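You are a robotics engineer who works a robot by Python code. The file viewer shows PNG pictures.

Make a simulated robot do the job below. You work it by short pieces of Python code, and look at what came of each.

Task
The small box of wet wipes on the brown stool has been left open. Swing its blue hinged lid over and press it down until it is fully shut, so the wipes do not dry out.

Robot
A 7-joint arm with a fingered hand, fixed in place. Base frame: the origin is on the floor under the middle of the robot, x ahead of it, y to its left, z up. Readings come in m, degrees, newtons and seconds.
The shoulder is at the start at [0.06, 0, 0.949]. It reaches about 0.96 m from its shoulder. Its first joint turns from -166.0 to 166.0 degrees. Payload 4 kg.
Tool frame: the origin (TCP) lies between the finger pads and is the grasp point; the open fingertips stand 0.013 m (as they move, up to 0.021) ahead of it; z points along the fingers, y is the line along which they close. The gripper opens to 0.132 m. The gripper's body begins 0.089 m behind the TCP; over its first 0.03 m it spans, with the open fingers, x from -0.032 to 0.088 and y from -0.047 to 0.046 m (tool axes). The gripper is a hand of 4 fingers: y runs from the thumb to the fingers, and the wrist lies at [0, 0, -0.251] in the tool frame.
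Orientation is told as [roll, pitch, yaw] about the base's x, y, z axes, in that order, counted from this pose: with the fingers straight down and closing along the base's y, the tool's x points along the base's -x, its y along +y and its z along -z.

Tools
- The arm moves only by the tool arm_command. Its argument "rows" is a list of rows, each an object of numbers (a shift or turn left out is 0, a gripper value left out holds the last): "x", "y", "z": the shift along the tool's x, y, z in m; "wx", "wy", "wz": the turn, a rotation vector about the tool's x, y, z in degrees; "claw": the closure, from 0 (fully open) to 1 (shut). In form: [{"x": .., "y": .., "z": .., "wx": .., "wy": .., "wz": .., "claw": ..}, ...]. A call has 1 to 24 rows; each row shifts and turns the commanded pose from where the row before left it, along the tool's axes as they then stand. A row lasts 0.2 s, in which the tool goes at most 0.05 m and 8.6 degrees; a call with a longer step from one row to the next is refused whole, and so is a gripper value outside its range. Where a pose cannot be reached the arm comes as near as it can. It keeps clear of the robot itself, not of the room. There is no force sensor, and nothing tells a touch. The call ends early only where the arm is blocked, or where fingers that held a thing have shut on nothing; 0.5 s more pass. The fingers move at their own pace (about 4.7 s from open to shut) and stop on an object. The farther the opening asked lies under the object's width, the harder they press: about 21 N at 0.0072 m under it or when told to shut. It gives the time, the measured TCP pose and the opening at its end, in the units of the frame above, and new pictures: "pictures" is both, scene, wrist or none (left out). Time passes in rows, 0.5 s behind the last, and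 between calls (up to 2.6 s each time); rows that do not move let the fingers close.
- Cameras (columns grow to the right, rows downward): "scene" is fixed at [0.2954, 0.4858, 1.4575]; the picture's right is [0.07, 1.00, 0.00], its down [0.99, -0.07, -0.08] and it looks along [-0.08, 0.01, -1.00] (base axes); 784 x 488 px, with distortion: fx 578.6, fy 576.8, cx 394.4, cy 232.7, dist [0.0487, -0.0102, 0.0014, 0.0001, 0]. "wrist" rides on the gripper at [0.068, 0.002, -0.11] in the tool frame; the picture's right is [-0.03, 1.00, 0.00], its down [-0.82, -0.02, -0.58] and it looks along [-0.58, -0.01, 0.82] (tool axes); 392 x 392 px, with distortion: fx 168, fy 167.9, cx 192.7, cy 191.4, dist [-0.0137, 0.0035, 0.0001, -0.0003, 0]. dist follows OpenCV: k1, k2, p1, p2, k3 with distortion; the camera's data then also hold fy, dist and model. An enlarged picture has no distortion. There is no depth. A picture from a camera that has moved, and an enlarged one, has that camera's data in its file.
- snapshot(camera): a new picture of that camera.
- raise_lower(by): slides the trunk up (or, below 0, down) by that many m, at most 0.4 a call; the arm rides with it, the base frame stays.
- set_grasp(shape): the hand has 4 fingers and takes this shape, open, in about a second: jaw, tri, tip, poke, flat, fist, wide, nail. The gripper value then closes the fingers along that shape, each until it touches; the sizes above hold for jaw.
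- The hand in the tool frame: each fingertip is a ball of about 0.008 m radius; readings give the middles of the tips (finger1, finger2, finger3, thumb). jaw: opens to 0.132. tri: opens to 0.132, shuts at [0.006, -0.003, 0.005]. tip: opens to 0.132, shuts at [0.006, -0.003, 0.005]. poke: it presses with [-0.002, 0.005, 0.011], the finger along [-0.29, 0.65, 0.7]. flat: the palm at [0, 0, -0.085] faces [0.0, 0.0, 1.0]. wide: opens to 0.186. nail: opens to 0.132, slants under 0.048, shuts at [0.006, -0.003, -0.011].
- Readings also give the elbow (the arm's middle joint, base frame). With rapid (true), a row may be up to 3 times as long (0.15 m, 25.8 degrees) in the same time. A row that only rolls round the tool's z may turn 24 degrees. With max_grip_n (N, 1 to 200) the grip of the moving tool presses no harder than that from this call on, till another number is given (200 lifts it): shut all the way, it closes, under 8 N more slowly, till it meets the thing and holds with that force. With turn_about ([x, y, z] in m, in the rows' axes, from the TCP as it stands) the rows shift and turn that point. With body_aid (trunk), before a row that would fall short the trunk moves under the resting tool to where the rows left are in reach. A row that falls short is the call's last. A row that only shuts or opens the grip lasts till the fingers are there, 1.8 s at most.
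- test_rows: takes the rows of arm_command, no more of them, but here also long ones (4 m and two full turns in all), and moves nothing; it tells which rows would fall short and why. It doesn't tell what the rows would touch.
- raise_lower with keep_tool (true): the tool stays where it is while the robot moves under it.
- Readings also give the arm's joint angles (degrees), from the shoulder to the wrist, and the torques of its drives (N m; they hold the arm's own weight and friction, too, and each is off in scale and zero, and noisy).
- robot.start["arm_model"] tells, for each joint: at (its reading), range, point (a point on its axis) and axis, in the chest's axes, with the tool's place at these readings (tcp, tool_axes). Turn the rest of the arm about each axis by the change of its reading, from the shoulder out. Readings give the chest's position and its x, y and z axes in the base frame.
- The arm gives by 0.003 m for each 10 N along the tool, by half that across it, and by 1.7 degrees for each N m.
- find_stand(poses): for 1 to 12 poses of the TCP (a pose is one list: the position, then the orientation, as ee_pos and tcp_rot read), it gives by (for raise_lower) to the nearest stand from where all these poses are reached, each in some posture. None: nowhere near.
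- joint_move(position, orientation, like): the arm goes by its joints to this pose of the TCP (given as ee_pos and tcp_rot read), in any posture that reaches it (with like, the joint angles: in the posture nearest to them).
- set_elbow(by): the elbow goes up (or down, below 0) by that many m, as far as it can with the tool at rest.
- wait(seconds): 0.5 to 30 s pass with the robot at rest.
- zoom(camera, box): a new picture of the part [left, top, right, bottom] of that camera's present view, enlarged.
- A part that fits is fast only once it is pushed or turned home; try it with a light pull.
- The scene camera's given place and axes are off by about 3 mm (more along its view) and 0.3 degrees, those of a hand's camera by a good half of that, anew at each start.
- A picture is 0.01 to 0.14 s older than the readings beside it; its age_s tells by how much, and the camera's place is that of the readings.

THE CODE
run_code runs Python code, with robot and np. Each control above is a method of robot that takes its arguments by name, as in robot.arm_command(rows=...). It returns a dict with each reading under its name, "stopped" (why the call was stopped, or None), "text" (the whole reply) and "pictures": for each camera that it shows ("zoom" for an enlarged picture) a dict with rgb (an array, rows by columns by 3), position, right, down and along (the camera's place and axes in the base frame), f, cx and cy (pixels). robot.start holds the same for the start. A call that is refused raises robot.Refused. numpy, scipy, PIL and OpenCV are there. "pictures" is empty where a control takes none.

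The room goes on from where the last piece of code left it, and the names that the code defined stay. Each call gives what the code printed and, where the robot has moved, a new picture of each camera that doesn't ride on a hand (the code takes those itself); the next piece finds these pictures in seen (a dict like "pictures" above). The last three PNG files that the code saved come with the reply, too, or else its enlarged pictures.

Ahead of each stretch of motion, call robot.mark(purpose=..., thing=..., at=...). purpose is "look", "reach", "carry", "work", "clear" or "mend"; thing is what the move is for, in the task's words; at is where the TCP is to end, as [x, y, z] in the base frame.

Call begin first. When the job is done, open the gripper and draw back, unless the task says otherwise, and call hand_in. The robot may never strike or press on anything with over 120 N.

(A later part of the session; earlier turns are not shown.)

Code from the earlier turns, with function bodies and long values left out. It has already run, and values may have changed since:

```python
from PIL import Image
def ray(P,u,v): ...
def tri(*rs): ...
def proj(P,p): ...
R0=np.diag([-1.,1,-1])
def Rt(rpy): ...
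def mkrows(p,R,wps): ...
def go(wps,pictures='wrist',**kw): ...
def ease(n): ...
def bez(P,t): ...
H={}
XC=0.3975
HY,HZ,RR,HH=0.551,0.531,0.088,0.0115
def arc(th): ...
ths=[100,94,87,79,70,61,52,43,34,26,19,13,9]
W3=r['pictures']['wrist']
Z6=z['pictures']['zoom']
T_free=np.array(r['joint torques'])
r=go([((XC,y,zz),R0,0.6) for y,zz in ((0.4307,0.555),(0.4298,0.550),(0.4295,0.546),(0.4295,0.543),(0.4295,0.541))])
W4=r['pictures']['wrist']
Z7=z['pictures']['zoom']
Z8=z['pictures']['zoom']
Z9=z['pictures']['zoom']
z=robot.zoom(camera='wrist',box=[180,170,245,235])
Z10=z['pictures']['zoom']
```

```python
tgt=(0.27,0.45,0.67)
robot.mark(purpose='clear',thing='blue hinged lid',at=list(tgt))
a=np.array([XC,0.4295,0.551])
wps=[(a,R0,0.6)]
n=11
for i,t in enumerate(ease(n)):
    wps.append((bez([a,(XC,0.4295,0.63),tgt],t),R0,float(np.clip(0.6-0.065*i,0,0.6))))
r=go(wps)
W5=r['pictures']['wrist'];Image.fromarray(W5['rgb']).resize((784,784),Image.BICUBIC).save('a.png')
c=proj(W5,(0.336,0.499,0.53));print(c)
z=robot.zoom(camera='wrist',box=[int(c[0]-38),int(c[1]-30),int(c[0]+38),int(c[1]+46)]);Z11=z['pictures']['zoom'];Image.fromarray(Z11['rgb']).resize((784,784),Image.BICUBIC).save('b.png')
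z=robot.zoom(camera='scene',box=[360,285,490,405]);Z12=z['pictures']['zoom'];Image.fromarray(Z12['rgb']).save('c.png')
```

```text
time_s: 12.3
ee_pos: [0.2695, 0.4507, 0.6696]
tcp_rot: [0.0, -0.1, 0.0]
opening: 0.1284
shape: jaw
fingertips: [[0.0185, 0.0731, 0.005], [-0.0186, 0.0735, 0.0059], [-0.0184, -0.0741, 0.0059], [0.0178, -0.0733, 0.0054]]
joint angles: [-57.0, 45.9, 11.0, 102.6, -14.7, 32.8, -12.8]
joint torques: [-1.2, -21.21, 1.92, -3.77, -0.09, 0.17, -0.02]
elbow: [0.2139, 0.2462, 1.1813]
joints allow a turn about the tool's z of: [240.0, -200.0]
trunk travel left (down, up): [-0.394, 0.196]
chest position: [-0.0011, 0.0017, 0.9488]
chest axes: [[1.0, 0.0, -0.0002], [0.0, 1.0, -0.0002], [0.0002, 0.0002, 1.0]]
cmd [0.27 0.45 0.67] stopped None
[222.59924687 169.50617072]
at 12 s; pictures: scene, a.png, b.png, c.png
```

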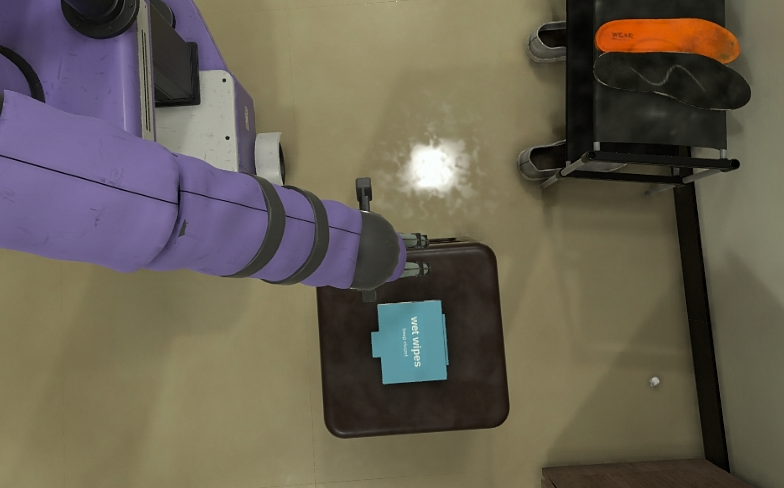

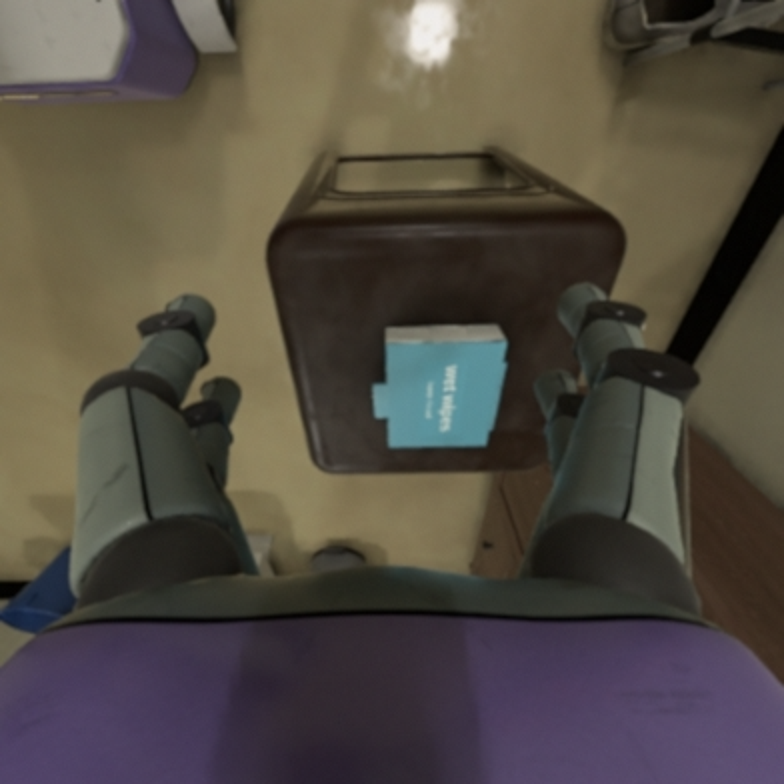

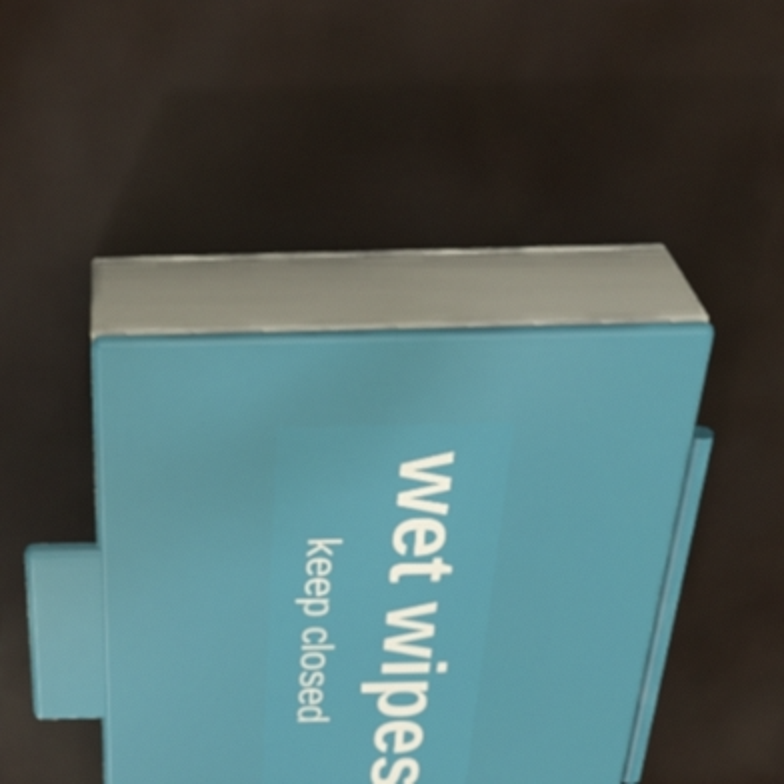

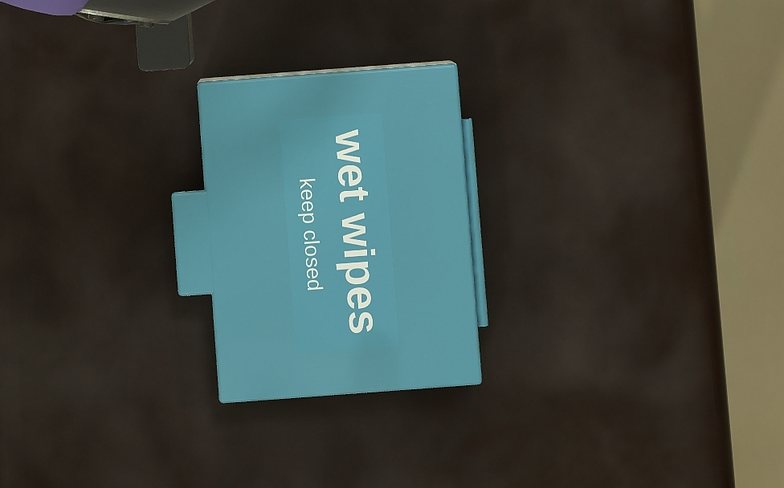

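```python
z=robot.zoom(camera='wrist',box=[int(c[0]-38),int(c[1]-30),int(c[0]+38),int(c[1]+46)]);Z13=z['pictures']['zoom'];Image.fromarray(Z13['rgb']).resize((784,784),Image.BICUBIC).save('b.png')
im=Z13['rgb'].astype(float);b=im[...,2]-im[...,0]
out=[]
for u in range(55,345,36):
    col=b[:,u-2:u+3].mean(1);v=np.argmax(col>25);v=v-1+(25-col[v-1])/(col[v]-col[v-1])
    o,d=ray(Z13,u,v);p=o+d*(0.3365-o[0])/d[0];out.append(p)
out=np.array(out);print(out.round(4));print('lid angle',np.degrees(-np.polyfit(out[:,1],out[:,2],1)[0]))
```

```text
[[0.3365 0.4522 0.5337]
 [0.3365 0.4638 0.534 ]
 [0.3365 0.4755 0.5338]
 [0.3365 0.4871 0.5338]
 [0.3365 0.4987 0.5337]
 [0.3365 0.5103 0.5337]
 [0.3365 0.5219 0.5336]
 [0.3365 0.5335 0.5336]
 [0.3365 0.545  0.5336]]
lid angle 0.15944386024015325
at 12 s; pictures: b.png
```

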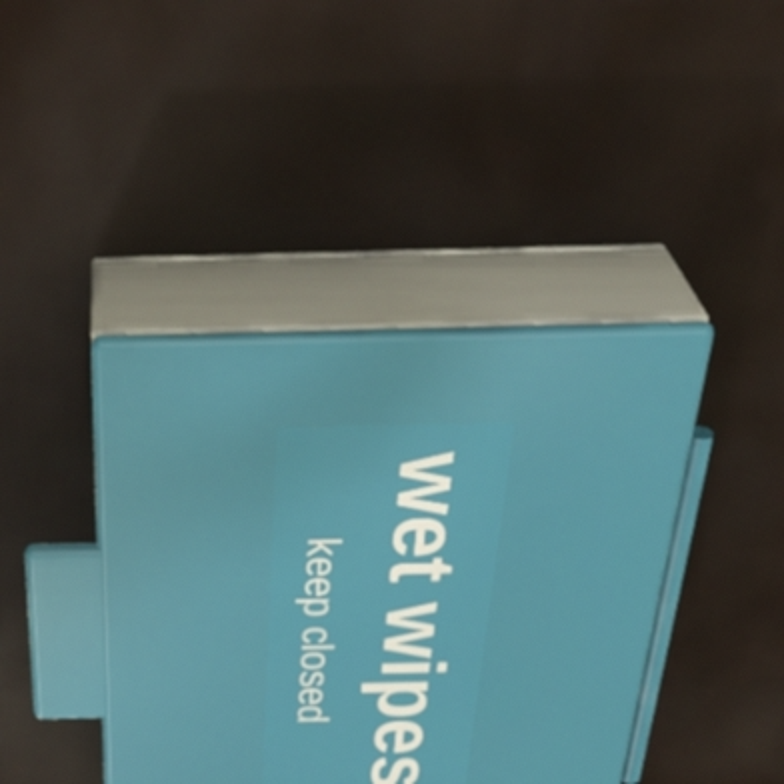

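Request:
hand_in()

```text
Handed in.
```

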